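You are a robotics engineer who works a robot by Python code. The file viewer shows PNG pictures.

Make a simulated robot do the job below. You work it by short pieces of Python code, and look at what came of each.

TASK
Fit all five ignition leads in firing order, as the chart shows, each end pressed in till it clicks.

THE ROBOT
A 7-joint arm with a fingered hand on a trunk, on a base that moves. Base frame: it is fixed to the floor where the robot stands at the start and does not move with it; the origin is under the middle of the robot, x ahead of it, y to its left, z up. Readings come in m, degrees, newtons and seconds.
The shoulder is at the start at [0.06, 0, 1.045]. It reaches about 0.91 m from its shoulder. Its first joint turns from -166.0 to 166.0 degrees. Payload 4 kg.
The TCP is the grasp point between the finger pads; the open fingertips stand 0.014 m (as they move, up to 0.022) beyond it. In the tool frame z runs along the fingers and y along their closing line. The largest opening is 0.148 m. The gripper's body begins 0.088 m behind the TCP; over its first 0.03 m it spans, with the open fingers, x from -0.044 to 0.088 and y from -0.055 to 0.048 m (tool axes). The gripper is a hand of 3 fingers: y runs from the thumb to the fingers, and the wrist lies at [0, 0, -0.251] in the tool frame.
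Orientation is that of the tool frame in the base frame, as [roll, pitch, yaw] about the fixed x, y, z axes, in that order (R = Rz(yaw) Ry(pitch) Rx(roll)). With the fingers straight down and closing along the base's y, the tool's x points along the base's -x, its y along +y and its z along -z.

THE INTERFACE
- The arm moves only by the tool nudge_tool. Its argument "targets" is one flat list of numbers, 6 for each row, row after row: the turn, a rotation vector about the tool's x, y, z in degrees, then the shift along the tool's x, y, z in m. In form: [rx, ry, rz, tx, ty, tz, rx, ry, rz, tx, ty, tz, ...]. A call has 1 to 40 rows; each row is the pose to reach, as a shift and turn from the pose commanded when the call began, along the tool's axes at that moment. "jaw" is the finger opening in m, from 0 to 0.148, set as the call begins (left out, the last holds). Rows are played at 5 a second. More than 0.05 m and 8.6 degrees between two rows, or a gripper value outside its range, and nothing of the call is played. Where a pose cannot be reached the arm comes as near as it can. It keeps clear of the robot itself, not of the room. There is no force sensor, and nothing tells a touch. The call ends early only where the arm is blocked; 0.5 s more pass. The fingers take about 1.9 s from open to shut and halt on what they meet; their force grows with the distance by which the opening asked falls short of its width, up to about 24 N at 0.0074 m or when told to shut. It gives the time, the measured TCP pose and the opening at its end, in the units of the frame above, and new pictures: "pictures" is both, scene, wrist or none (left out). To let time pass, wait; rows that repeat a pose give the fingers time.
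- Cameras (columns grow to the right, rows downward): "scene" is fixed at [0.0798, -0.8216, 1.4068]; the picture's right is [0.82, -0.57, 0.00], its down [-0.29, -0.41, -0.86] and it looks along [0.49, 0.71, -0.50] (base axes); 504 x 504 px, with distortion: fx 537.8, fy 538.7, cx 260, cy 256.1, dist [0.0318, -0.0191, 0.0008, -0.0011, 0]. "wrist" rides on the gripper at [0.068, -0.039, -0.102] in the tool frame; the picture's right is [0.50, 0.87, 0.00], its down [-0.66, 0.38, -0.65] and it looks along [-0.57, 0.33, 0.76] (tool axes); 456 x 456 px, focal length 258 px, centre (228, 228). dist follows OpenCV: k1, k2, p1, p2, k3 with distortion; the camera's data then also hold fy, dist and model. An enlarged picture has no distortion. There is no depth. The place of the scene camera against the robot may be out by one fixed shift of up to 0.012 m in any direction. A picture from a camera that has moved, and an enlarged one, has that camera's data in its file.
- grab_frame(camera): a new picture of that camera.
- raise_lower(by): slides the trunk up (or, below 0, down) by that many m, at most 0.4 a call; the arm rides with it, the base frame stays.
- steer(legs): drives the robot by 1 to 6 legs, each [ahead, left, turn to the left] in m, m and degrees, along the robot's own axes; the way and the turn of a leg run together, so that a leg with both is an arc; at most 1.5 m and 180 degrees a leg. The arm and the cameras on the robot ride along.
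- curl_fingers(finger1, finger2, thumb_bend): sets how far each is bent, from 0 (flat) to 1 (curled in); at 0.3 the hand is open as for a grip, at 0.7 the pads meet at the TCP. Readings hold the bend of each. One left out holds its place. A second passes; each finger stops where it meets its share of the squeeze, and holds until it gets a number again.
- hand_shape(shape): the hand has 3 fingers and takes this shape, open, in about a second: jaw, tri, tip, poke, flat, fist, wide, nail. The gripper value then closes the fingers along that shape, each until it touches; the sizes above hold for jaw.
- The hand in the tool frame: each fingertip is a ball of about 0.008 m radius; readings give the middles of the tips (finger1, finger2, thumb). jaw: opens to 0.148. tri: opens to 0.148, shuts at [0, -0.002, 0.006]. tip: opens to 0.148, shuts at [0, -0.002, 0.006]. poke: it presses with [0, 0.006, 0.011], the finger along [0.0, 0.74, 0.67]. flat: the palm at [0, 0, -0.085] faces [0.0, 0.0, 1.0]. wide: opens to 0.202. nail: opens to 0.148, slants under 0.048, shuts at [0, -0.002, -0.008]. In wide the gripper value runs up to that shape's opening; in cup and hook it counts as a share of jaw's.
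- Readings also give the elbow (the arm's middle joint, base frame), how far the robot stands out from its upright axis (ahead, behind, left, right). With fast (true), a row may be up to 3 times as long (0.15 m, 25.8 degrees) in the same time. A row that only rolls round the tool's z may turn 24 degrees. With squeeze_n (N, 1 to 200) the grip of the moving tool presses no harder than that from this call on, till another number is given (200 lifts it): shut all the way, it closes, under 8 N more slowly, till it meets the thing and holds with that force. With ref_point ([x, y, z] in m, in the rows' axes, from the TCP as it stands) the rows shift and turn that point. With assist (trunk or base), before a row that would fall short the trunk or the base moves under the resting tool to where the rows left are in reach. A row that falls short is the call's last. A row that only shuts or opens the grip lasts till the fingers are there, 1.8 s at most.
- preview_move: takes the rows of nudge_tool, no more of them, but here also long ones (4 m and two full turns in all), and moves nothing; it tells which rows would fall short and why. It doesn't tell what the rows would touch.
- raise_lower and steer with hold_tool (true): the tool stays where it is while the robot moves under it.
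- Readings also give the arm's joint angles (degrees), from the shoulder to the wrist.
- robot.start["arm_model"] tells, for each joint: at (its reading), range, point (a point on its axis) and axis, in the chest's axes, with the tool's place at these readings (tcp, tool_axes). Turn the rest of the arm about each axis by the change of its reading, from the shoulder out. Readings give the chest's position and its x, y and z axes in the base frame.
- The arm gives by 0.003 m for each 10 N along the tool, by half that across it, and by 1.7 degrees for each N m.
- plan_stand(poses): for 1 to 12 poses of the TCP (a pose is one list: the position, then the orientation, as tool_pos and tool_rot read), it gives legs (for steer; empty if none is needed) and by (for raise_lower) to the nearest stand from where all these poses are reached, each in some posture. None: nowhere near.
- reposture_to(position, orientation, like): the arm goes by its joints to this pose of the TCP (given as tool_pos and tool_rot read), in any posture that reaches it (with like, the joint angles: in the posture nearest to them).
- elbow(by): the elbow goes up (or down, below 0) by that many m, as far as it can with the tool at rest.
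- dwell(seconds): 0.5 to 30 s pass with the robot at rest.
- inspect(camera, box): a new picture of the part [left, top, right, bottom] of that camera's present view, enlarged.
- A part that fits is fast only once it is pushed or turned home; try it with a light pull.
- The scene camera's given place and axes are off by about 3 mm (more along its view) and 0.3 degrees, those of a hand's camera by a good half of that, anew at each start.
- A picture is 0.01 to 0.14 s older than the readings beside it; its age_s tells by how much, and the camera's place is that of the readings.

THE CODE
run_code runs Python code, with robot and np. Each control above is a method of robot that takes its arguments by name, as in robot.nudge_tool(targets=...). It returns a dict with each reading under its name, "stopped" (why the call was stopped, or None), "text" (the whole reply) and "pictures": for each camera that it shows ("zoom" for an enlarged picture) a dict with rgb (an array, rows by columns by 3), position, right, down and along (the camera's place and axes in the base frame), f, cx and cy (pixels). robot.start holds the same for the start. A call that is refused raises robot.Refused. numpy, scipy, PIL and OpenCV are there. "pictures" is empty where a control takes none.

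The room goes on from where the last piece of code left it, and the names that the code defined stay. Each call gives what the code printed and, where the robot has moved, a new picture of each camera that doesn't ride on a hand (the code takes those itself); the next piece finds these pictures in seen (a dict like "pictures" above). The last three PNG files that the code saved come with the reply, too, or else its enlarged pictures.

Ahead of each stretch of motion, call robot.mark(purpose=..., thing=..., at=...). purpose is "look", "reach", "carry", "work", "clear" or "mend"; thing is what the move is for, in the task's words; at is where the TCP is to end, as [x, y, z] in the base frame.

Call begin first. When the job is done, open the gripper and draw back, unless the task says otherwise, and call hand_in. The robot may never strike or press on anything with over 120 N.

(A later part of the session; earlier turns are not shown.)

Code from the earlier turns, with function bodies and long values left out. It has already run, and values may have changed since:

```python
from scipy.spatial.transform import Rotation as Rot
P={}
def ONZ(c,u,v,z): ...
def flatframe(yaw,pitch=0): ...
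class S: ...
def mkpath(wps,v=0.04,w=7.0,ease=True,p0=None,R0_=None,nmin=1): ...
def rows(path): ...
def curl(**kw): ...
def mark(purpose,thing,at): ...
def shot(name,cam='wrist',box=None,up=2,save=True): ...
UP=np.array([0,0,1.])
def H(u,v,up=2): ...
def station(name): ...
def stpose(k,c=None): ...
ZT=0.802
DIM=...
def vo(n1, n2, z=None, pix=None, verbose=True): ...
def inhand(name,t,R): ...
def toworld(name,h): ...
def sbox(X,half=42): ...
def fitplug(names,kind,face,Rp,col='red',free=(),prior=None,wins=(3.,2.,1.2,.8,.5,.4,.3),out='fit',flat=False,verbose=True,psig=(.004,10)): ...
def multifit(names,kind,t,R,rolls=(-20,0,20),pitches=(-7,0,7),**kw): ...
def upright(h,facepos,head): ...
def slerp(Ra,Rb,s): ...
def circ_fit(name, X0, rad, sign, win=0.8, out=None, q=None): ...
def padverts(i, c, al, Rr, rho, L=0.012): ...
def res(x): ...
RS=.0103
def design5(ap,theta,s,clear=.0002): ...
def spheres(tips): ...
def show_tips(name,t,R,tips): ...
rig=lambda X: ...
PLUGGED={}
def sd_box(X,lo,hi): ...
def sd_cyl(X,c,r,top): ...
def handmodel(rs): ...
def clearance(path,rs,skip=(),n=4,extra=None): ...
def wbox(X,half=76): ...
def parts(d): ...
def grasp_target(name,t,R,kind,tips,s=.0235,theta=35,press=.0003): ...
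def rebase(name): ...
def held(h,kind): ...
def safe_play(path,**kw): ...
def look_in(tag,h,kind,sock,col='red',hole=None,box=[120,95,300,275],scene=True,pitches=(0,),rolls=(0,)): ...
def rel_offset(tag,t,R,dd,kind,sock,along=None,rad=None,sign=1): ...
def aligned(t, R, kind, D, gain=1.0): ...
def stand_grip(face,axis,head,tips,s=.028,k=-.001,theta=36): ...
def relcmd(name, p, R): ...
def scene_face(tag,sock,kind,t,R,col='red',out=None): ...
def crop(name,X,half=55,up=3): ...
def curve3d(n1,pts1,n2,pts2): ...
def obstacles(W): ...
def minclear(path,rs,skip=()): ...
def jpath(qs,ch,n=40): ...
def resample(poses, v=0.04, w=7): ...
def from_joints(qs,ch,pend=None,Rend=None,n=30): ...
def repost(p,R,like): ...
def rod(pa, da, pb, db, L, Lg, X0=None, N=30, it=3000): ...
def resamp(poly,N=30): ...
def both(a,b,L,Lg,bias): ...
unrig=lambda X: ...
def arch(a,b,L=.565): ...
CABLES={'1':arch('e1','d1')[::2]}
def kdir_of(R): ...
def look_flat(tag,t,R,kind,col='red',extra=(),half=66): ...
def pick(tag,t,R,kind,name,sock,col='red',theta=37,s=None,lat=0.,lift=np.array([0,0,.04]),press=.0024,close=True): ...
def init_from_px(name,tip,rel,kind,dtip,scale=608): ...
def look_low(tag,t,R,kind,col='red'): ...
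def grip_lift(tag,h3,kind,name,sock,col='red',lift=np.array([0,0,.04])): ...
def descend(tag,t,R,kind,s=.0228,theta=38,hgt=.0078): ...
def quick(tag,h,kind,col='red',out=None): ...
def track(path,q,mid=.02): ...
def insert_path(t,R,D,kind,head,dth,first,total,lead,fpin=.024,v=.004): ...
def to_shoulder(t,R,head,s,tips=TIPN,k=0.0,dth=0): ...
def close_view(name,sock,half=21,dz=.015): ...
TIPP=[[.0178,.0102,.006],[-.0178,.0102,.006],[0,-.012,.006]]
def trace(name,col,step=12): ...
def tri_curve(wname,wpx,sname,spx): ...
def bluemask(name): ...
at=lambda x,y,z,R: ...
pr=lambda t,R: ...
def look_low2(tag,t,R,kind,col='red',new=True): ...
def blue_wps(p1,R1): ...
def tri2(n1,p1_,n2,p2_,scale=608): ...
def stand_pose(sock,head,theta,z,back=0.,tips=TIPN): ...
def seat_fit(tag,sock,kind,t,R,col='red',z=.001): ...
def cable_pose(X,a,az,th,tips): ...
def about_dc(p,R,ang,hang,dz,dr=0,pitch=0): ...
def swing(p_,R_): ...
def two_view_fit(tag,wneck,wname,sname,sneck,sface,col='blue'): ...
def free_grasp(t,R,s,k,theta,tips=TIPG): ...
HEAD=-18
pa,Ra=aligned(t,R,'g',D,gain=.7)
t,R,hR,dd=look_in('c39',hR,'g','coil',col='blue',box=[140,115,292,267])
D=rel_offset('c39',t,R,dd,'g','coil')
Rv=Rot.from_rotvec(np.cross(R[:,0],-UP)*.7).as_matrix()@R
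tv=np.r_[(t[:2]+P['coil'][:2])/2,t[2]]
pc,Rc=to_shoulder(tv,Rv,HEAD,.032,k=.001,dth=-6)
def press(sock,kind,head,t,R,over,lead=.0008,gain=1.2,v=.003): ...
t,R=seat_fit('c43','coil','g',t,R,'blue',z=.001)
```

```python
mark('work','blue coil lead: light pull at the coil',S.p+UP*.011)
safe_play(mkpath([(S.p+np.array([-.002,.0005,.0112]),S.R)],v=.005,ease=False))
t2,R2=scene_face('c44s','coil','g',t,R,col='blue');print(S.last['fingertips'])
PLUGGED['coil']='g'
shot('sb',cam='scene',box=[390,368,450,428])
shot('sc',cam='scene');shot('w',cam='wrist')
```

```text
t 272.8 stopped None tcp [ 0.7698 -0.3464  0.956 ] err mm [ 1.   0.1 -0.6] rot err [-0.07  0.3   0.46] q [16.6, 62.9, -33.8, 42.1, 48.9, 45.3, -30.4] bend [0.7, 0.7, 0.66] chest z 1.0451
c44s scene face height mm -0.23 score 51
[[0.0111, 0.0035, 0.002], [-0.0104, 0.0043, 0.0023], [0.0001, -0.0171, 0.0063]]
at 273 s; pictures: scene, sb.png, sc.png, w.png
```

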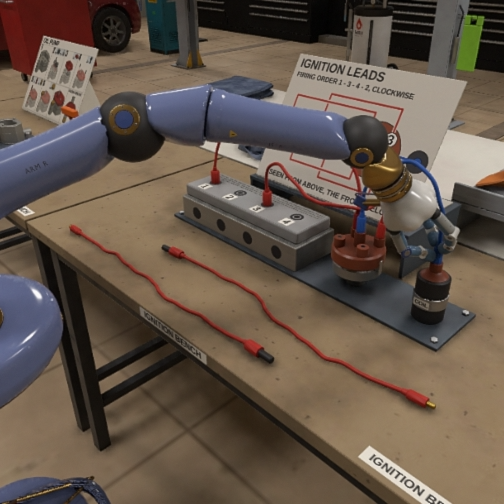

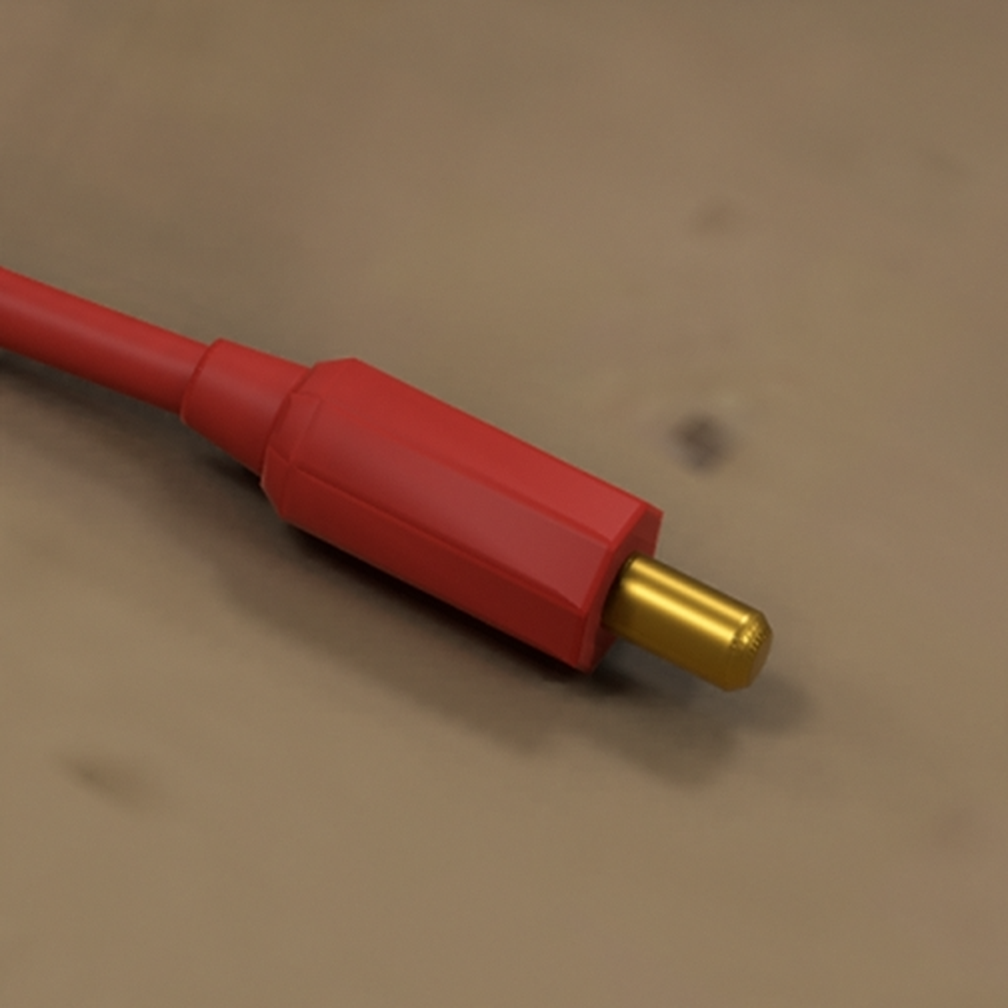

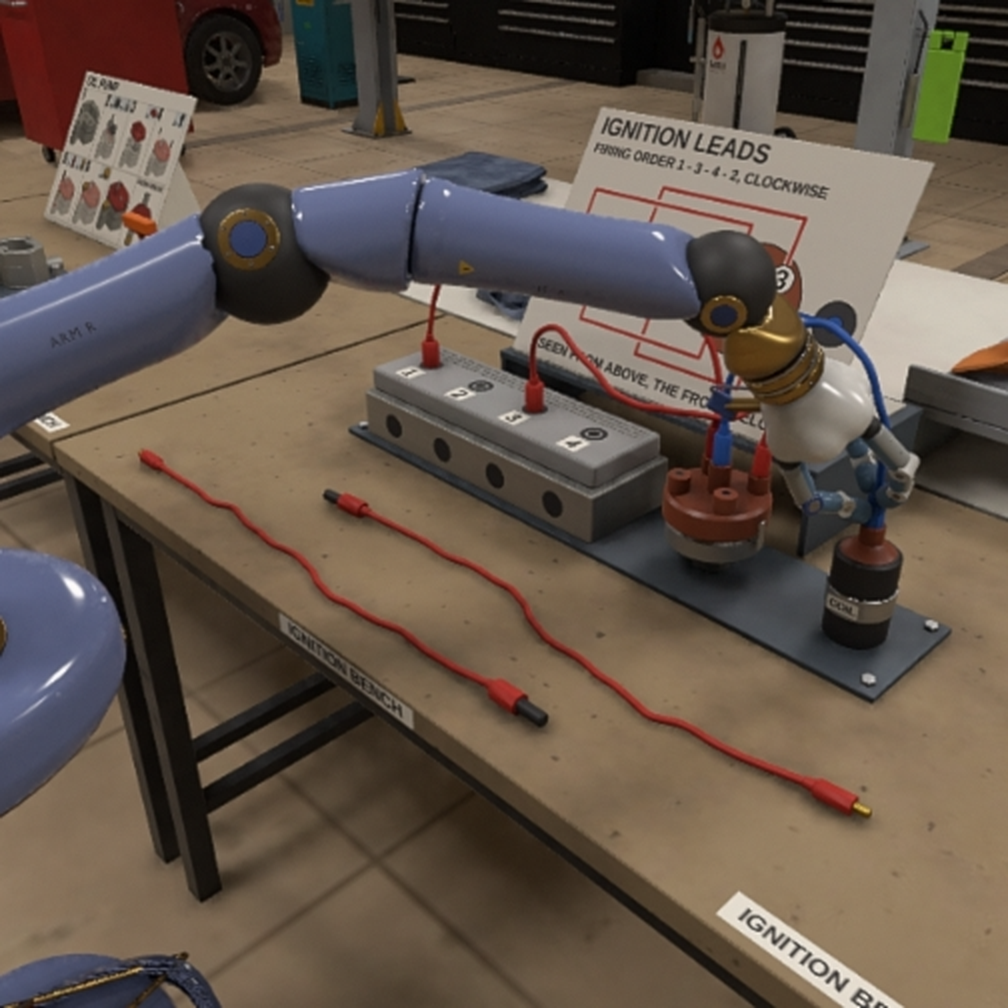

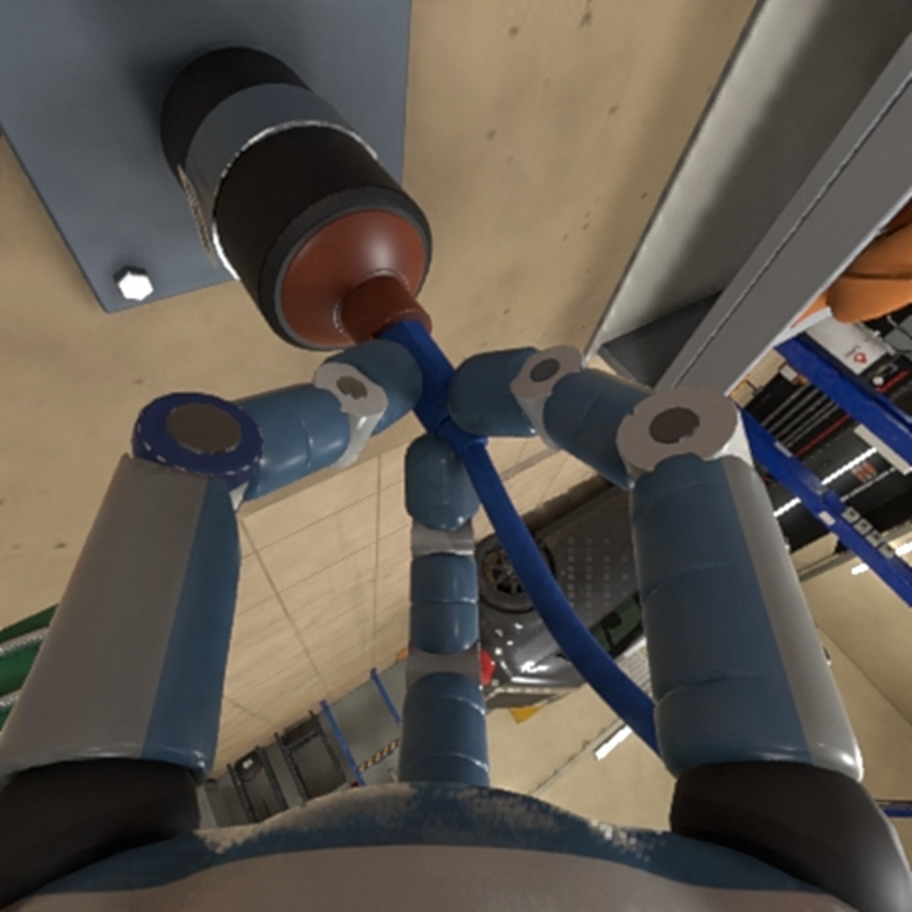

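```python
def fit_flat(name,tip,neck,kind,col='red'):
    z=ZT+DIM[kind]['ap'];a=ONZ(name,*H(*tip),z);b=ONZ(name,*H(*neck),z)
    Rf=flatframe(np.degrees(np.arctan2(*(a-b)[[1,0]])));t0=a-Rf[:,0]*(DIM[kind]['Lp']-.001)
    pr=lambda t,R:[((t+R@[-.012,0,0])[2]-z)/.0004,R[2,0]/np.radians(1.5)]
    return multifit([name],kind,t0,Rf,rolls=(-15,0,15),pitches=(0,),prior=pr,psig=(.006,10),col=col)
tC,RC,dd=fit_flat('sb',(745,652),(205,382),'g')
CABLES['blue']=arch(P['dc'],P['coil'])[::2] if False else np.array([P['dc']+UP*.04,P['dc']+np.array([.002,-.008,.09]),[.757,-.225,1.06],[.765,-.27,1.075],[.772,-.315,1.06],P['coil']+np.array([0,.008,.09]),P['coil']+UP*.04]);CABLES.pop('C',None)
pg,Rg=grasp_target(None,tC,RC,'g',TIPP,s=.023,theta=42,press=RS-.0085)
fw=np.array([np.cos(np.radians(HEAD)),np.sin(np.radians(HEAD)),0])
wps=[(S.p-fw*.016+UP*.004,S.R),(S.p-fw*.065+UP*.012,S.R),(np.array([.63,-.42,.925]),slerp(S.R,Rg,.65)),(pg+UP*.05,slerp(S.R,Rg,.97)),(pg+UP*.026,Rg)]
path=mkpath(wps,v=.03,w=8)
print(len(path),robot.preview_move(targets=rows(path+[(pg,Rg)]))['text'][:100]);print(np.round(track(path,np.array(S.last['joint angles']))[::3]));clearance(path,[.019,.019,.015],n=4)
```

```text
alts [(107, [-2.2, -0.8, -1.4]), (106, [-2.5, -0.8, -1.4]), (106, [-2.1, -0.9, -1.5])]
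face [ 0.6091 -0.4891  0.8081] axis [ 0.2442 -0.9696  0.015 ] yaw -75.9 {} inl [(114, 136)] score 107.0 scene off [0. 0.]
22 every row is in reach
fingertips at the last pose, as now bent (base frame): [[0.594, -0.47, 0.817],
[[  15.   59.  -33.   50.   50.   42.  -34.    0.]
 [  12.   47.  -31.   70.   47.   38.  -49.    0.]
 [  12.   48.  -33.   66.   36.   45.  -61.    0.]
 [  14.   52.  -34.   60.   27.   49.  -74.    0.]
 [  14.   56.  -35.   58.   17.   48.  -88.    0.]
 [  13.   57.  -35.   61.    7.   41. -102.    0.]
 [  12.   59.  -36.   68.   -5.   29. -112.    0.]
 [   9.   64.  -38.   72.  -15.   20. -110.    0.]]
clearance [('plug coil', np.float64(-0.1), 'f1.0', 0), ('lead coil', np.float64(2.3), 'f1.0', 0), ('cable blue', np.float64(3.8), 'f1.0', 0), ('coil', np.float64(18.4), 'f3.0', 0)]
at 273 s; pictures: scene, fit.png
```

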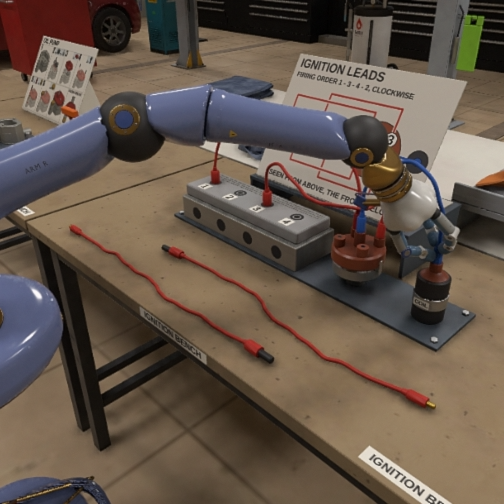

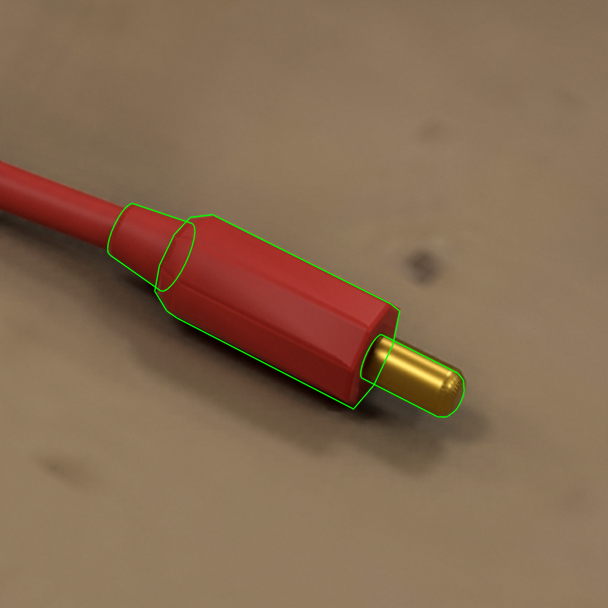

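```python
pg,Rg=grasp_target(None,tC,RC,'g',TIPP,s=.023,theta=44,press=RS-.0085)
wps=[(S.p-fw*.016+UP*.004,S.R),(S.p-fw*.065+UP*.012,S.R),(np.array([.63,-.42,.925]),slerp(S.R,Rg,.65)),(pg+UP*.05,slerp(S.R,Rg,.97)),(pg+UP*.026,Rg)]
path=mkpath(wps,v=.03,w=8)
mark('clear','blue coil lead, coil end',wps[1][0])
curl(finger1=.645,finger2=.645,thumb_bend=.664)
mark('reach','lead 2, brass end',pg)
safe_play(path)
print(S.last['fingertips'])
tC,RC=look_flat('e1',tC,RC,'g',extra=['sb'])
```

```text
t 274.1 stopped None tcp [ 0.7686 -0.3465  0.9575] err mm [-0.2  0.   0.9] rot err [-0.25  0.04  0.27] q [16.6, 62.7, -33.7, 42.5, 49.0, 45.0, -30.6] bend [0.64, 0.64, 0.67] chest z 1.0452
tips [[0.0197, 0.0097, 0.003], [-0.0176, 0.0095, 0.0042], [-0.0004, -0.0163, 0.0069]] opening 0.0172
t 279.0 stopped None tcp [ 0.6055 -0.4667  0.8477] err mm [1.4 2.6 0.1] rot err [ 0.27 -0.24 -0.04] q [9.8, 63.9, -38.1, 70.7, -7.7, 21.8, -117.4] bend [0.64, 0.64, 0.66] chest z 1.0452
[[0.0166, 0.009, 0.0062], [-0.0175, 0.0085, 0.0058], [-0.0005, -0.015, 0.006]]
alts [(156, [6.1, 0.8, 0.8]), (154, [-44.5, 0.4, 1.4]), (153, [0.7, 0.9, 1.0])]
face [ 0.6085 -0.4897  0.8081] axis [ 0.2585 -0.966   0.0007] yaw -75.0 {} inl [(59, 76), (103, 131)] score 155.7 scene off [-0.1 -0.5]
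roll 3.8
pad centres in plug frame mm [[-24.3, -14.5, 27.4], [-24.2, 21.2, 27.7], [-4.9, 2.7, 47.5]]
at 279 s; pictures: scene, fit.png
```

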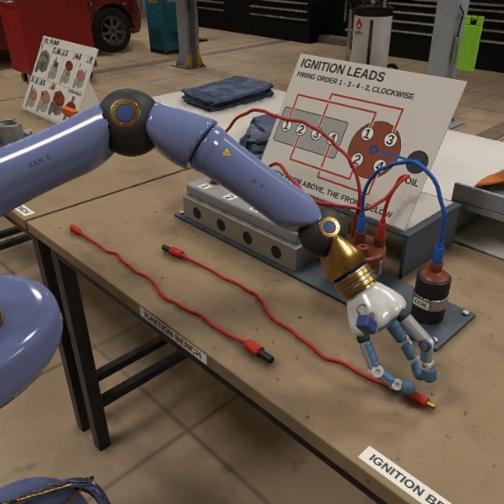

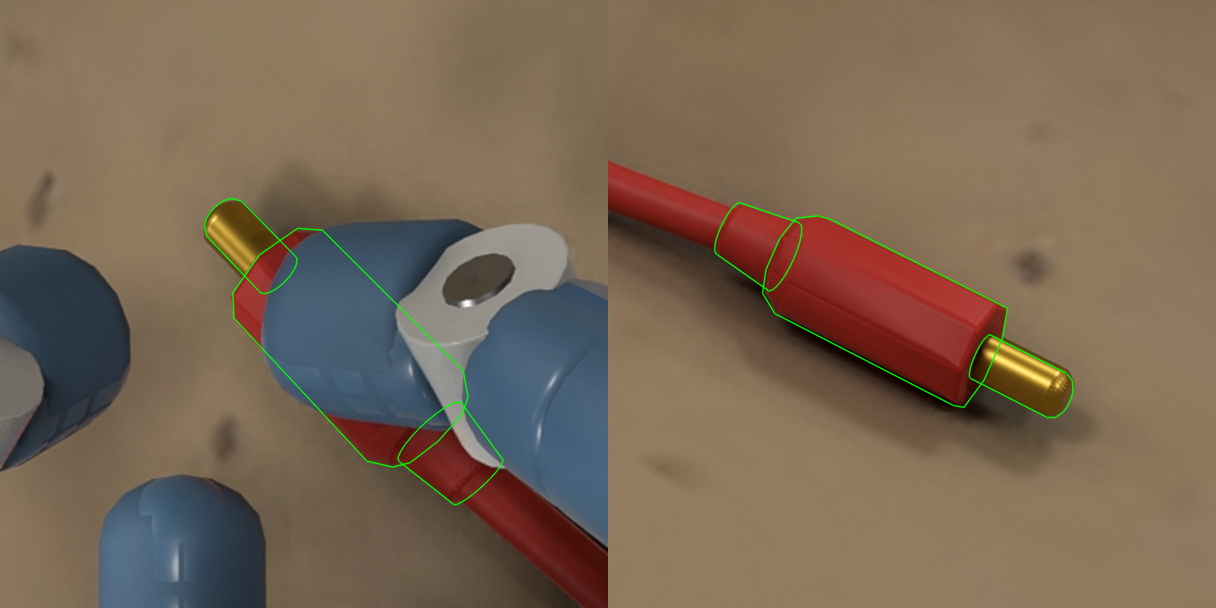

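```python
descend('e1',tC,RC,'g',s=.0228,theta=44,hgt=.0082)
def raw_h(tag):
    p,Rt=stpose(station(tag+'z'));print('raw tip heights',np.round(((p+np.array(S.last['fingertips'])@Rt.T)[:2,2]-ZT)*1000,2),S.last['fingertips'])
tC,RC,hC,T=look_low2('e2',tC,flatframe(-75),'g');raw_h('e2')
```

```text
t 280.4 stopped None tcp [ 0.6024 -0.472   0.8195] err mm [ 1.1 -0.5 -1. ] rot err [-0.   -0.11  0.07] q [10.0, 66.8, -38.3, 71.2, -8.1, 18.5, -116.1] bend [0.64, 0.64, 0.66] chest z 1.0452
[91, 91, 91, 91, 91, 91, 91, 91, 91, 91, 37, 32]
face [ 0.6082 -0.4913  0.8069] axis [ 0.2638 -0.9646 -0.0078] yaw -74.7 {} inl [(94, 106)] score 90.5 scene off [0. 0.]
pad centres in plug frame mm [[-22.6, -18.8, 0.5], [-22.9, 16.9, 0.0], [-3.6, -1.0, 20.5]]
pad heights over bench [7.0088 6.9706] plug centre 6.696422877307873 roll 0.7
raw tip heights [8.55 9.07] [[0.0166, 0.009, 0.0062], [-0.0175, 0.0085, 0.0058], [-0.0005, -0.015, 0.006]]
at 280 s; pictures: scene, fit.png
```

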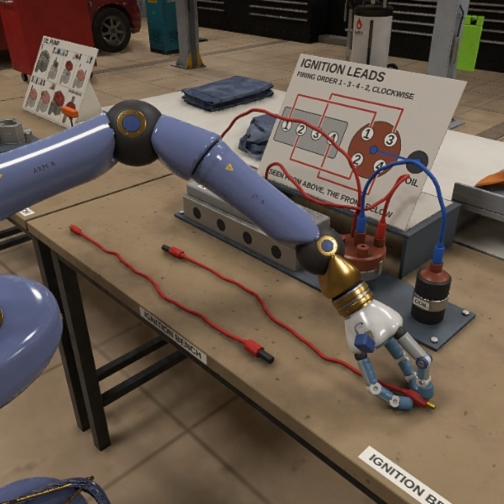

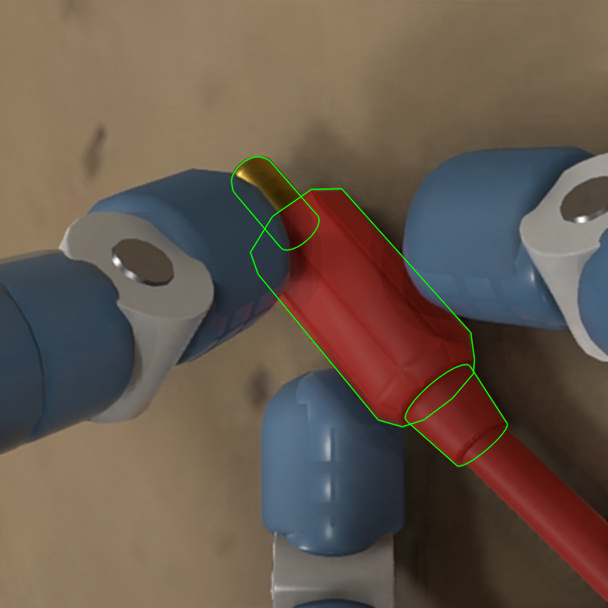

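```python
curl(finger1=.9,finger2=.9)
def quick2(tag,h,kind,col='red'):
    shot(tag,box=[140,130,292,282],save=False);t0,R0=toworld(tag,h);L=[]
    for dk in (0,.002):
        for pi in (0,5):
            R1_=R0@Rot.from_euler('Y',pi,degrees=True).as_matrix();c_=t0-R0[:,0]*.022+R0[:,2]*dk
            try: L.append(fitplug([tag],kind,c_+R1_[:,0]*.022,R1_,col=col,wins=(2.5,1.2,.7,.4),out=None,verbose=False))
            except Exception: pass
    L.sort(key=lambda o:-o[2]['score']);t,R,dd=fitplug([tag],kind,L[0][0],L[0][1],col=col,wins=(.4,),verbose=False);hn=inhand(tag,t,R)
    T=(spheres(S.last['fingertips'])-hn[0])@hn[1]*1000
    print(tag,'score %.0f'%dd['score'],'pads',np.round(T,1).tolist(),'theta %.1f'%np.degrees(np.arccos(hn[1][2,0])));return hn,T,dd['score']
hC,T,sc=quick2('e3z',hC,'g')
qn=np.array(S.last['joint angles'])
for HEAD in (-5,3,10):
    p1,R1=upright(hC,P['d2'],HEAD);print(HEAD,end=' ');clearance([(p1,R1)],[.015,.015,.015],n=4,skip=('d2',));clearance([(p1+UP*.014,R1)],[.021,.021,.015],n=3,skip=('d2',))
HEAD=2;p1,R1=upright(hC,P['d2']+UP*(.0133+.007),HEAD)
def d2_wps(p1,R1): return [(np.array([.60,-.40,.90]),slerp(S.R,R1,.3)),(np.array([.625,-.24,.975]),slerp(S.R,R1,.8)),(p1+np.array([-.035,-.004,.014]),R1),(p1,R1)]
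path=mkpath([(S.p+UP*.03,S.R)]+d2_wps(p1,R1),v=.03,w=8)
print(len(path),robot.preview_move(targets=rows(path))['text'][:100]);print(np.round(track(path,qn)[::3]));clearance(path[1:],[.015,.015,.015],extra=held(hC,'g'),n=5)
```

```text
t 281.5 stopped None tcp [ 0.6024 -0.4721  0.8196] err mm [ 1.1 -0.6 -0.9] rot err [ 0.02 -0.21  0.07] q [10.1, 66.8, -38.3, 71.2, -8.1, 18.5, -116.1] bend [0.68, 0.69, 0.67] chest z 1.0452
tips [[0.0126, 0.0049, 0.0029], [-0.0132, 0.0034, 0.0025], [-0.0005, -0.015, 0.006]] opening 0.0091
e3z score 69 pads [[-23.9, -13.1, -0.3], [-24.5, 12.4, -0.1], [-5.2, 0.2, 16.2]] theta 41.6
-5 clearance [('dc', np.float64(11.6), 'f2.0', 0), ('plug dc', np.float64(12.5), 'f2.0', 0), ('cap', np.float64(13.4), 'f3.0', 0), ('lead dc', np.float64(15.7), 'f2.0', 0)]
clearance [('plug dc', np.float64(9.5), 'f2.0', 0), ('lead dc', np.float64(12.7), 'f2.0', 0), ('cable blue', np.float64(16.9), 'f2.0', 0)]
3 clearance [('dc', np.float64(10.2), 'f2.0', 0), ('plug dc', np.float64(10.9), 'f2.0', 0), ('cap', np.float64(13.4), 'f3.0', 0), ('lead dc', np.float64(14.1), 'f2.0', 0)]
clearance [('plug dc', np.float64(7.1), 'f2.0', 0), ('lead dc', np.float64(10.3), 'f2.0', 0), ('cable blue', np.float64(14.0), 'f2.0', 0)]
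10 clearance [('dc', np.float64(9.2), 'f2.0', 0), ('plug dc', np.float64(9.2), 'f2.0', 0), ('lead dc', np.float64(12.4), 'f2.0', 0), ('cap', np.float64(13.4), 'f3.0', 0)]
clearance [('plug dc', np.float64(5.2), 'f2.0', 0), ('lead dc', np.float64(8.4), 'f2.0', 0), ('cable blue', np.float64(11.3), 'f2.0', 0)]
20 every row is in reach
fingertips at the last pose, as now bent (base frame): [[0.715, -0.153, 0.954]
[[  11.   65.  -37.   71.  -10.   20. -116.    0.]
 [  16.   56.  -28.   70.   -6.   32. -111.    0.]
 [  18.   48.  -22.   73.    2.   39. -101.    0.]
 [  19.   40.  -18.   77.   12.   43.  -89.    0.]
 [  19.   33.  -14.   85.   24.   40.  -78.    0.]
 [  19.   29.   -8.   95.   39.   29.  -69.    0.]
 [  18.   35.   -3.   90.   48.   22.  -63.    0.]]
clearance [('d2', np.float64(7.0), 'held', 18), ('plug dc', np.float64(11.1), 'f2.0', 18), ('lead dc', np.float64(14.3), 'f2.0', 18), ('cable blue', np.float64(16.3), 'f2.0', 18), ('dc', np.float64(23.3), 'held', 18)]
at 282 s; pictures: scene, fit.png
```

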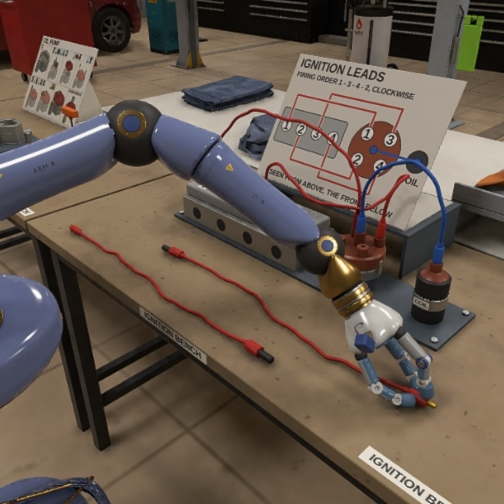

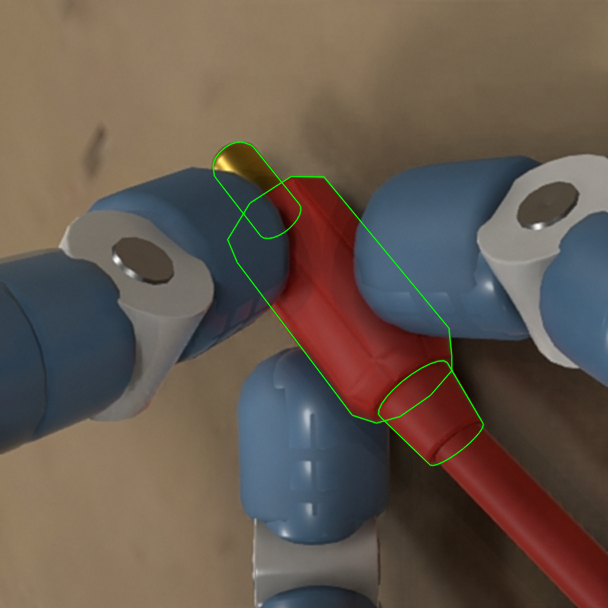

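```python
mark('carry','lead 2, brass end, to distributor tower 2',p1)
safe_play(path[:2])
hC2,T2,sc=quick2('e4z',hC,'g');print(S.last['fingertips'])
if sc>45 and -3<T2[:2,2].mean()<.8 and T2[:2,0].mean()>-25.6:
    hC=hC2;p1,R1=upright(hC,P['d2']+UP*(.0133+.007),HEAD)
    safe_play(mkpath(d2_wps(p1,R1),v=.03,w=8));print(S.last['fingertips'])
    t,R,hC,dd=look_in('e5',hC,'g','d2',box=[140,115,292,267],pitches=(-7,0,7))
    D=rel_offset('e5',t,R,dd,'g','d2')
    print(np.round((spheres(S.last['fingertips'])-hC[0])@hC[1]*1000,1))
shot('sc',cam='scene')
```

```text
t 283.0 stopped None tcp [ 0.6034 -0.4694  0.8586] err mm [2.1 0.9 0.6] rot err [ 0.13 -0.04  0.34] q [11.5, 61.5, -36.6, 70.6, -5.3, 23.4, -120.1] bend [0.68, 0.68, 0.67] chest z 1.0425
e4z score 72 pads [[-23.8, -13.3, 0.5], [-24.7, 12.2, 0.7], [-5.2, 0.1, 17.0]] theta 41.8
[[0.0126, 0.0049, 0.0029], [-0.0132, 0.0034, 0.0025], [-0.0005, -0.015, 0.006]]
t 291.7 stopped None tcp [ 0.7079 -0.1649  0.9555] err mm [-1.9  2.7  2.3] rot err [ 0.22 -0.04  0.12] q [10.8, 36.0, -12.6, 89.0, 56.2, 25.5, -68.1] bend [0.68, 0.69, 0.65] chest z 1.0427
[[0.0127, 0.0034, 0.0038], [-0.0132, 0.0034, 0.0025], [0.0001, -0.0178, 0.0042]]
alts [(114, [-3.5, 2.8, 6.7]), (113, [-3.6, 2.8, 6.7]), (113, [-3.4, 2.8, 6.7])]
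face [ 0.7188 -0.1663  0.9333] axis [ 0.0593 -0.108  -0.9924] yaw -61.2 {} inl [(57, 75), (59, 76)] score 114.3 scene off [-0.5 -0.7]
in hand [-2.  -7.8 23.5] [-0.0923 -0.6231  0.7766] slid [ 0.6  2.1 -1.3] | tip-socket mm [ 1.2 -0.2  9.3] face-socket [ 0.5  1.2 22.5] tilt deg [ 3.4 -6.2]
e5z socket [-0.6  0.7  0. ] 0.0042 90
e5s socket [0.1 0.  0. ] 0.00407 91
relative mm [ 0.49 -0.13 10.33] resid [0.04]
[[-25.2 -12.   -0.6]
 [-24.   12.9   1.4]
 [ -6.6  -2.6  21.1]]
at 295 s; pictures: scene, fit.png, sc.png
```

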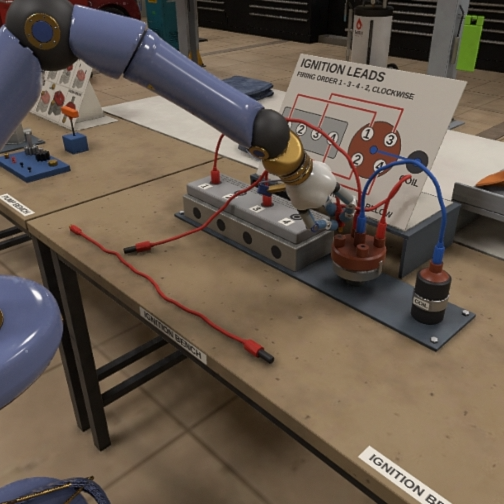

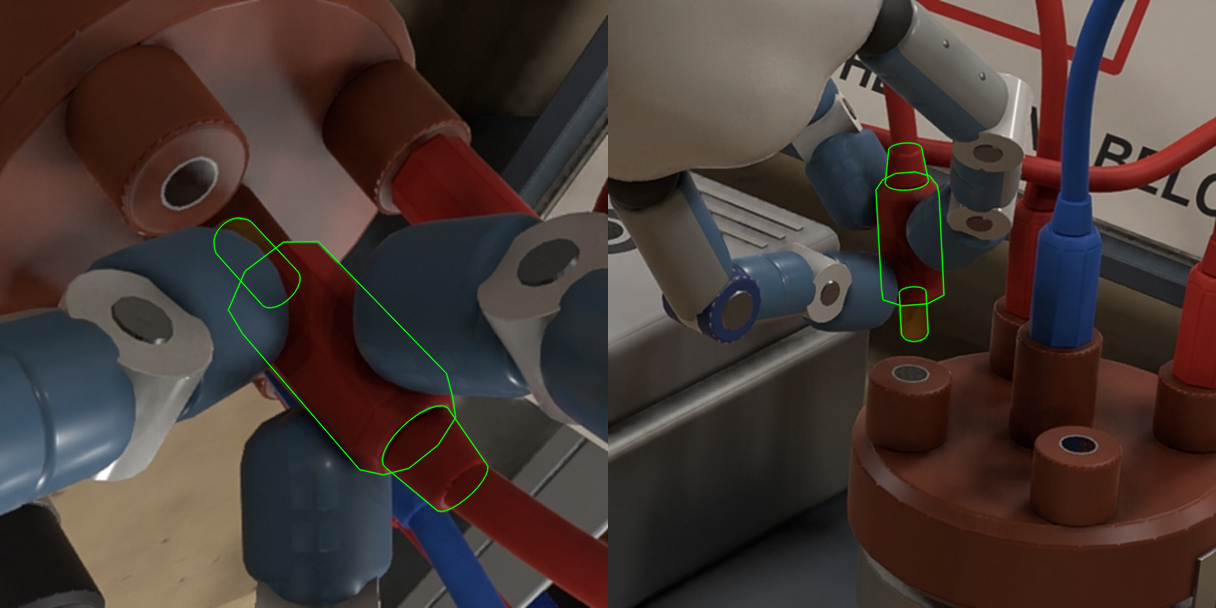

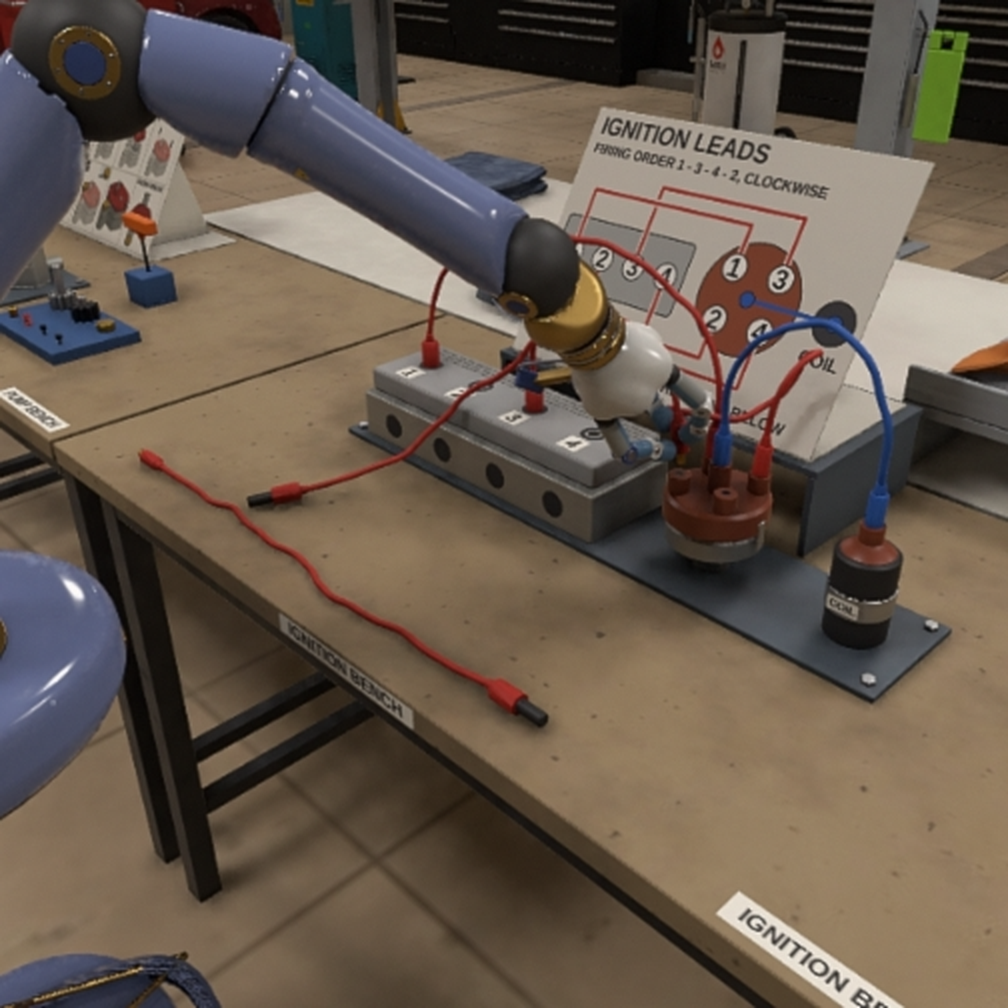

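```python
pa,Ra=aligned(t,R,'g',D,gain=.9)
mark('work','lead 2, brass end, into distributor tower 2',pa-UP*(D[2]+.0133))
clearance([(pa-UP*(D[2]+.011),Ra)],[.015,.015,.018],n=4)
safe_play(mkpath([(pa-UP*(D[2]-.0045),Ra)],v=.004,w=3,nmin=3))
t,R,hC,dd=look_in('e6',hC,'g','d2',box=[140,115,292,267],pitches=(-4,4))
D=rel_offset('e6',t,R,dd,'g','d2');print(np.round((spheres(S.last['fingertips'])-hC[0])@hC[1]*1000,1))
if dd['score']>90 and np.linalg.norm(D[:2])<.004 and D[2]>.0005:
    safe_play(insert_path(t,R,D,'g',HEAD,7,.0045,.0125,.0005,v=.003))
    t,R=seat_fit('e7','d2','g',t,R,z=.004)
```

```text
clearance [('d2', np.float64(-3.0), 'f3.0', 0), ('dc', np.float64(8.2), 'f2.0', 0), ('plug dc', np.float64(9.8), 'f2.0', 0), ('cap', np.float64(11.2), 'f3.0', 0)]
t 295.9 stopped None tcp [ 0.7119 -0.1684  0.9477] err mm [0.8 2.3 0. ] rot err [ 0.18 -0.06  0.19] q [12.4, 39.1, -13.8, 84.0, 54.9, 33.6, -63.2] bend [0.68, 0.69, 0.66] chest z 1.0427
alts [(116, [-4.1, 4.7, 2.2]), (115, [-4.2, 4.7, 2.2])]
face [ 0.7208 -0.1688  0.9245] axis [ 0.0967 -0.038  -0.9946] yaw -21.4 {} inl [(59, 74), (63, 75)] score 116.9 scene off [ 0.  -0.1]
in hand [-2.3 -7.3 24.3] [-0.1241 -0.5501  0.8258] slid [ 0.3  0.3 -0.9] | tip-socket mm [ 3.7 -1.7  0.4] face-socket [ 2.4 -1.2 13.7] tilt deg [ 5.5 -2.2]
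e6z socket [0.7 1.  0. ] 0.00417 55
e6s socket [0.2 0.1 0. ] 0.00411 68
relative mm [ 2.7  -2.5   0.91] resid [0.24]
[[-26.9 -12.1  -3.1]
 [-23.9  13.4   1.2]
 [ -8.6  -3.8  17.6]]
t 301.6 stopped None tcp [ 0.7103 -0.169   0.9445] err mm [-2.   0.7  9.3] rot err [ 0.13 -0.86  0.13] q [8.6, 42.6, -19.6, 76.6, 46.9, 41.7, -52.6] bend [0.68, 0.69, 0.66] chest z 1.0433
alts [(60, [3.7, 2.4, -1.7]), (46, [2.5, 0.2, -3.6]), (45, [3.6, 0.2, -3.4])]
face [ 0.7198 -0.1669  0.9219] axis [ 0.0969  0.0158 -0.9952] yaw 9.2 {} inl [(42, 64), (57, 69)] score 93.9 scene off [ 0.2 -0.1]
face-socket [ 1.4  0.6 11.1] tilt [5.6 0.9]
[[-0.8, 13.0, 37.3], [0.5, -13.4, 33.8], [-18.9, -0.9, 18.1]] [[0.0136, 0.0063, 0.0014], [-0.0115, 0.0057, 0.0023], [0.0005, -0.0151, 0.0063]]
at 302 s; pictures: scene, fit.png
```

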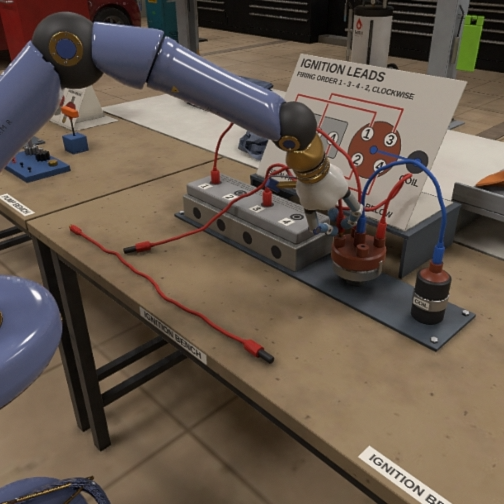

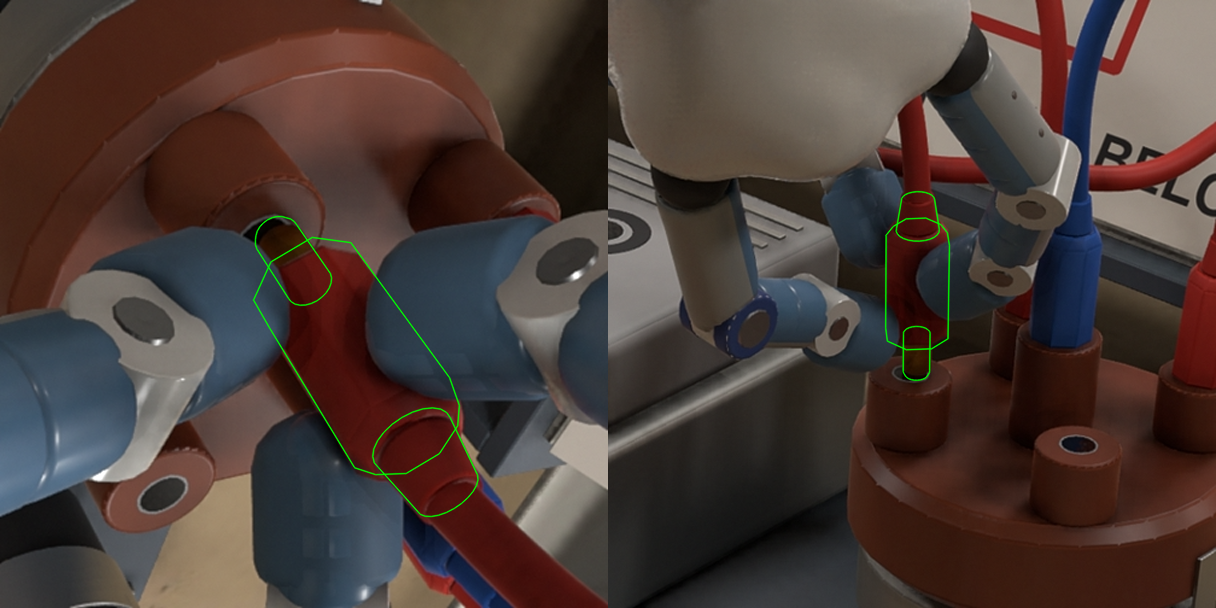

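```python
mark('mend','lead 2, brass end: lift off the rim and aim again',S.p+UP*.012)
hC=inhand('e7z',t,R)
safe_play(mkpath([(S.p+np.array([-.0025,0,.0125]),S.R)],v=.006,nmin=2,ease=False))
shot('e8z',box=[140,115,292,267],save=False);shot('e8s',cam='scene',box=sbox(P['d2']+.02*UP),save=False)
t,R,dd=fitplug(['e8z','e8s'],'g',*toworld('e8z',hC),wins=(3,2,1.2,.7,.4));hC=inhand('e8z',t,R)
D=rel_offset('e8',t,R,dd,'g','d2');print(np.degrees(R[:2,0]),np.round((spheres(S.last['fingertips'])-hC[0])@hC[1]*1000,1),S.last['fingertips'])
```

```text
t 302.7 stopped None tcp [ 0.7106 -0.1693  0.9484] err mm [0.8 0.4 0.7] rot err [ 0.09 -0.17  0.18] q [8.3, 42.4, -20.1, 76.1, 46.0, 42.7, -51.4] bend [0.68, 0.69, 0.66] chest z 1.0416
face [ 0.7198 -0.1691  0.9236] axis [ 0.056  -0.0152 -0.9983] yaw -15.2 {} inl [(63, 80), (68, 77)] score 121.0 scene off [-0.8 -0. ]
e8z socket [ 0.7 -0.1  0. ] 0.00421 50
e8s socket [0.3 0.  0. ] 0.00418 60
relative mm [ 1.15 -1.51 -0.31] resid [0.14]
[ 3.2114 -0.8736] [[-27.3 -13.9  -1.7]
 [-24.5  12.7   1. ]
 [-10.4  -2.4  20. ]] [[0.0145, 0.0051, 0.0028], [-0.0121, 0.0049, 0.0024], [0.0005, -0.0151, 0.0063]]
at 303 s; pictures: scene, fit.png
```

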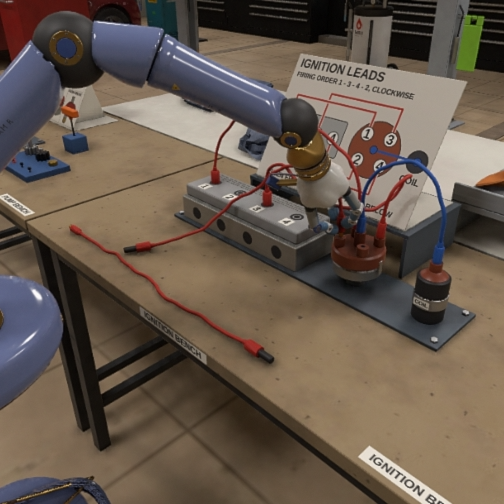

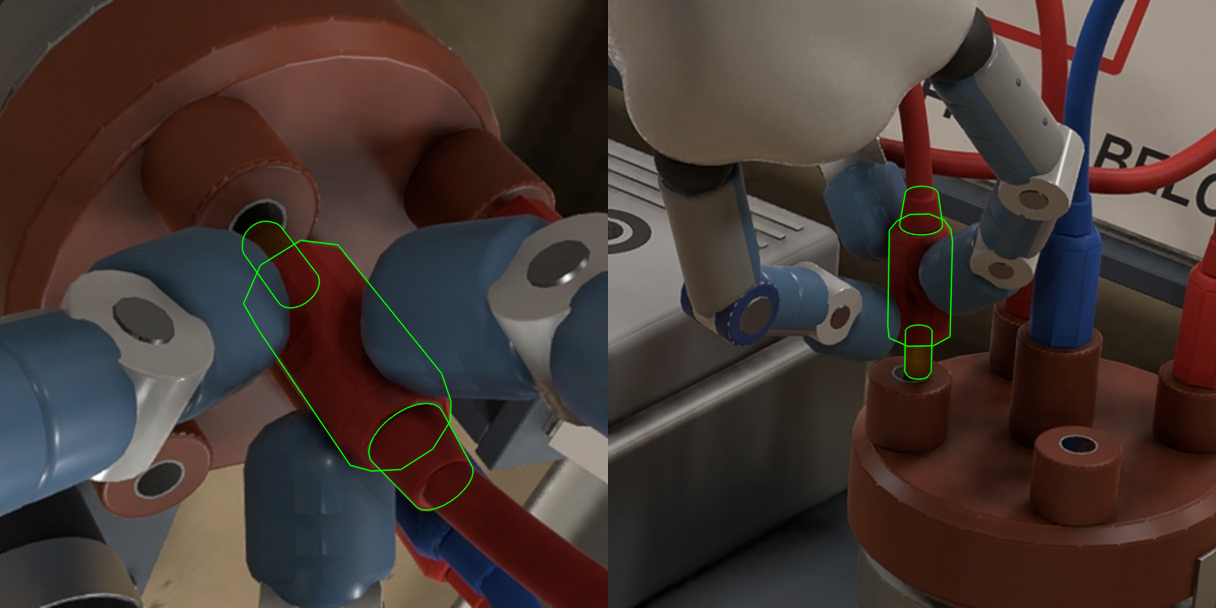

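```python
mark('work','lead 2, brass end, into distributor tower 2',S.p-UP*.012)
pA=S.p+np.array([-.0018,.002,.0012])
safe_play([(pA,S.R),(pA+np.array([0,0,-.001]),S.R),(pA+np.array([0,0,-.0035]),S.R),(pA+np.array([.0003,0,-.006]),S.R),(pA+np.array([.0006,0,-.0085]),S.R)])
shot('e9z',box=[140,115,292,267],save=False);shot('e9s',cam='scene',box=sbox(P['d2']+.02*UP),save=False)
t,R,dd=fitplug(['e9z','e9s'],'g',*toworld('e9z',hC),wins=(3,2,1.2,.7,.4));hC=inhand('e9z',t,R)
print(np.round((t-P['d2'])*1000,1),np.degrees(R[:2,0]),np.round((spheres(S.last['fingertips'])-hC[0])@hC[1]*1000,1),S.last['fingertips'])
```

```text
t 304.1 stopped None tcp [ 0.7076 -0.1677  0.9433] err mm [-1.   0.   2.9] rot err [-0.   -0.27  0.17] q [7.2, 42.4, -21.4, 77.4, 47.9, 42.2, -52.9] bend [0.68, 0.69, 0.66] chest z 1.0416
face [ 0.7183 -0.1672  0.919 ] axis [ 0.1016 -0.0363 -0.9942] yaw -19.7 {} inl [(50, 70), (63, 73)] score 107.4 scene off [-0.7 -0.5]
[-0.1  0.3  8.2] [ 5.8216 -2.081 ] [[-27.1 -13.6  -2.3]
 [-23.8  12.8   1.2]
 [-10.8  -3.1  20.3]] [[0.0145, 0.0051, 0.0028], [-0.0121, 0.0049, 0.0024], [0.0005, -0.0151, 0.0063]]
at 304 s; pictures: scene, fit.png
```

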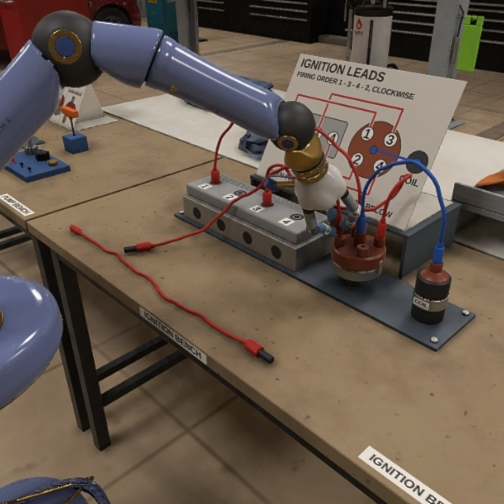

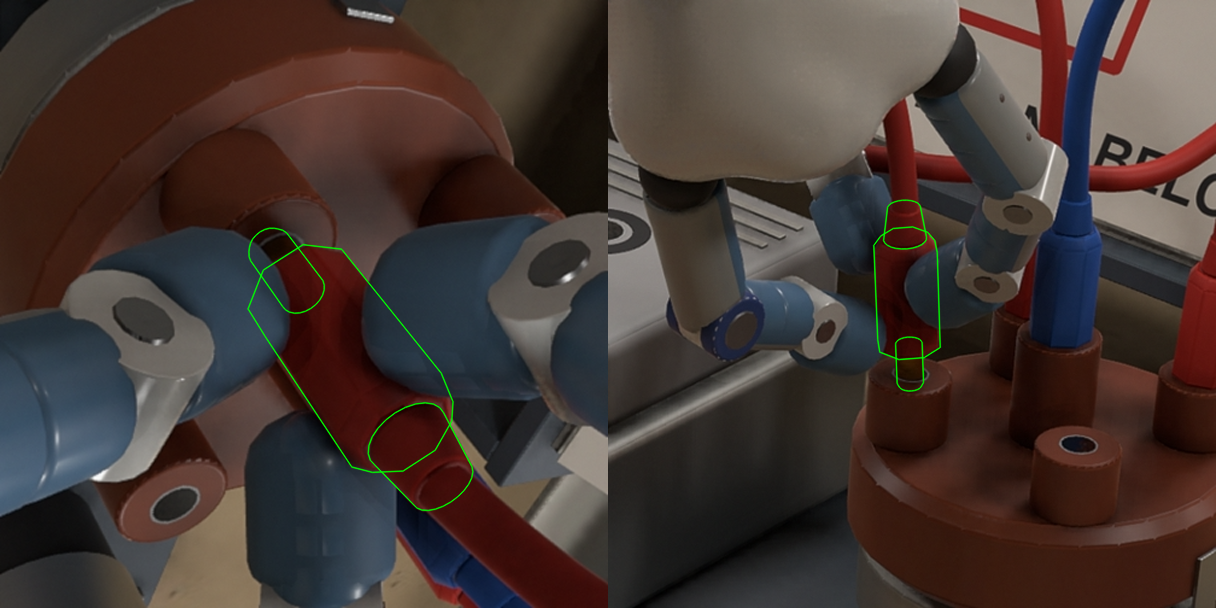

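```python
cor=np.r_[R[:2,0]*.033,0]*1.1
safe_play(mkpath([(S.p+cor*.9-UP*.002,S.R),(S.p+cor+np.array([.0018,0,-.0145]),S.R)],v=.003,ease=False))
t,R=seat_fit('e10','d2','g',t,R,z=.002)
close_view('cv','d2')
```

```text
t 305.7 stopped None tcp [ 0.7125 -0.1679  0.9324] err mm [-1.6  1.1  6.5] rot err [ 0.01 -0.57  0.05] q [7.9, 43.9, -20.4, 76.6, 48.6, 41.2, -53.6] bend [0.68, 0.7, 0.66] chest z 1.0423
alts [(101, [6.7, -1.4, -1.6]), (94, [2.9, -2.6, -0.3]), (93, [3.8, -2.6, -0.3])]
face [ 0.7198 -0.1666  0.9107] axis [ 0.0027  0.0137 -0.9999] yaw 78.9 {} inl [(51, 60), (57, 59)] score 102.1 scene off [-0.4  0.4]
face-socket [ 1.5  0.9 -0.1] tilt [0.2 0.8]
[[2.4, 14.6, 23.9], [2.8, -12.4, 21.7], [-16.8, 0.2, 6.0]] [[0.0149, 0.0047, 0.003], [-0.0121, 0.0049, 0.0024], [0.0005, -0.0151, 0.0063]]
at 306 s; pictures: scene, fit.png, cv.png
```

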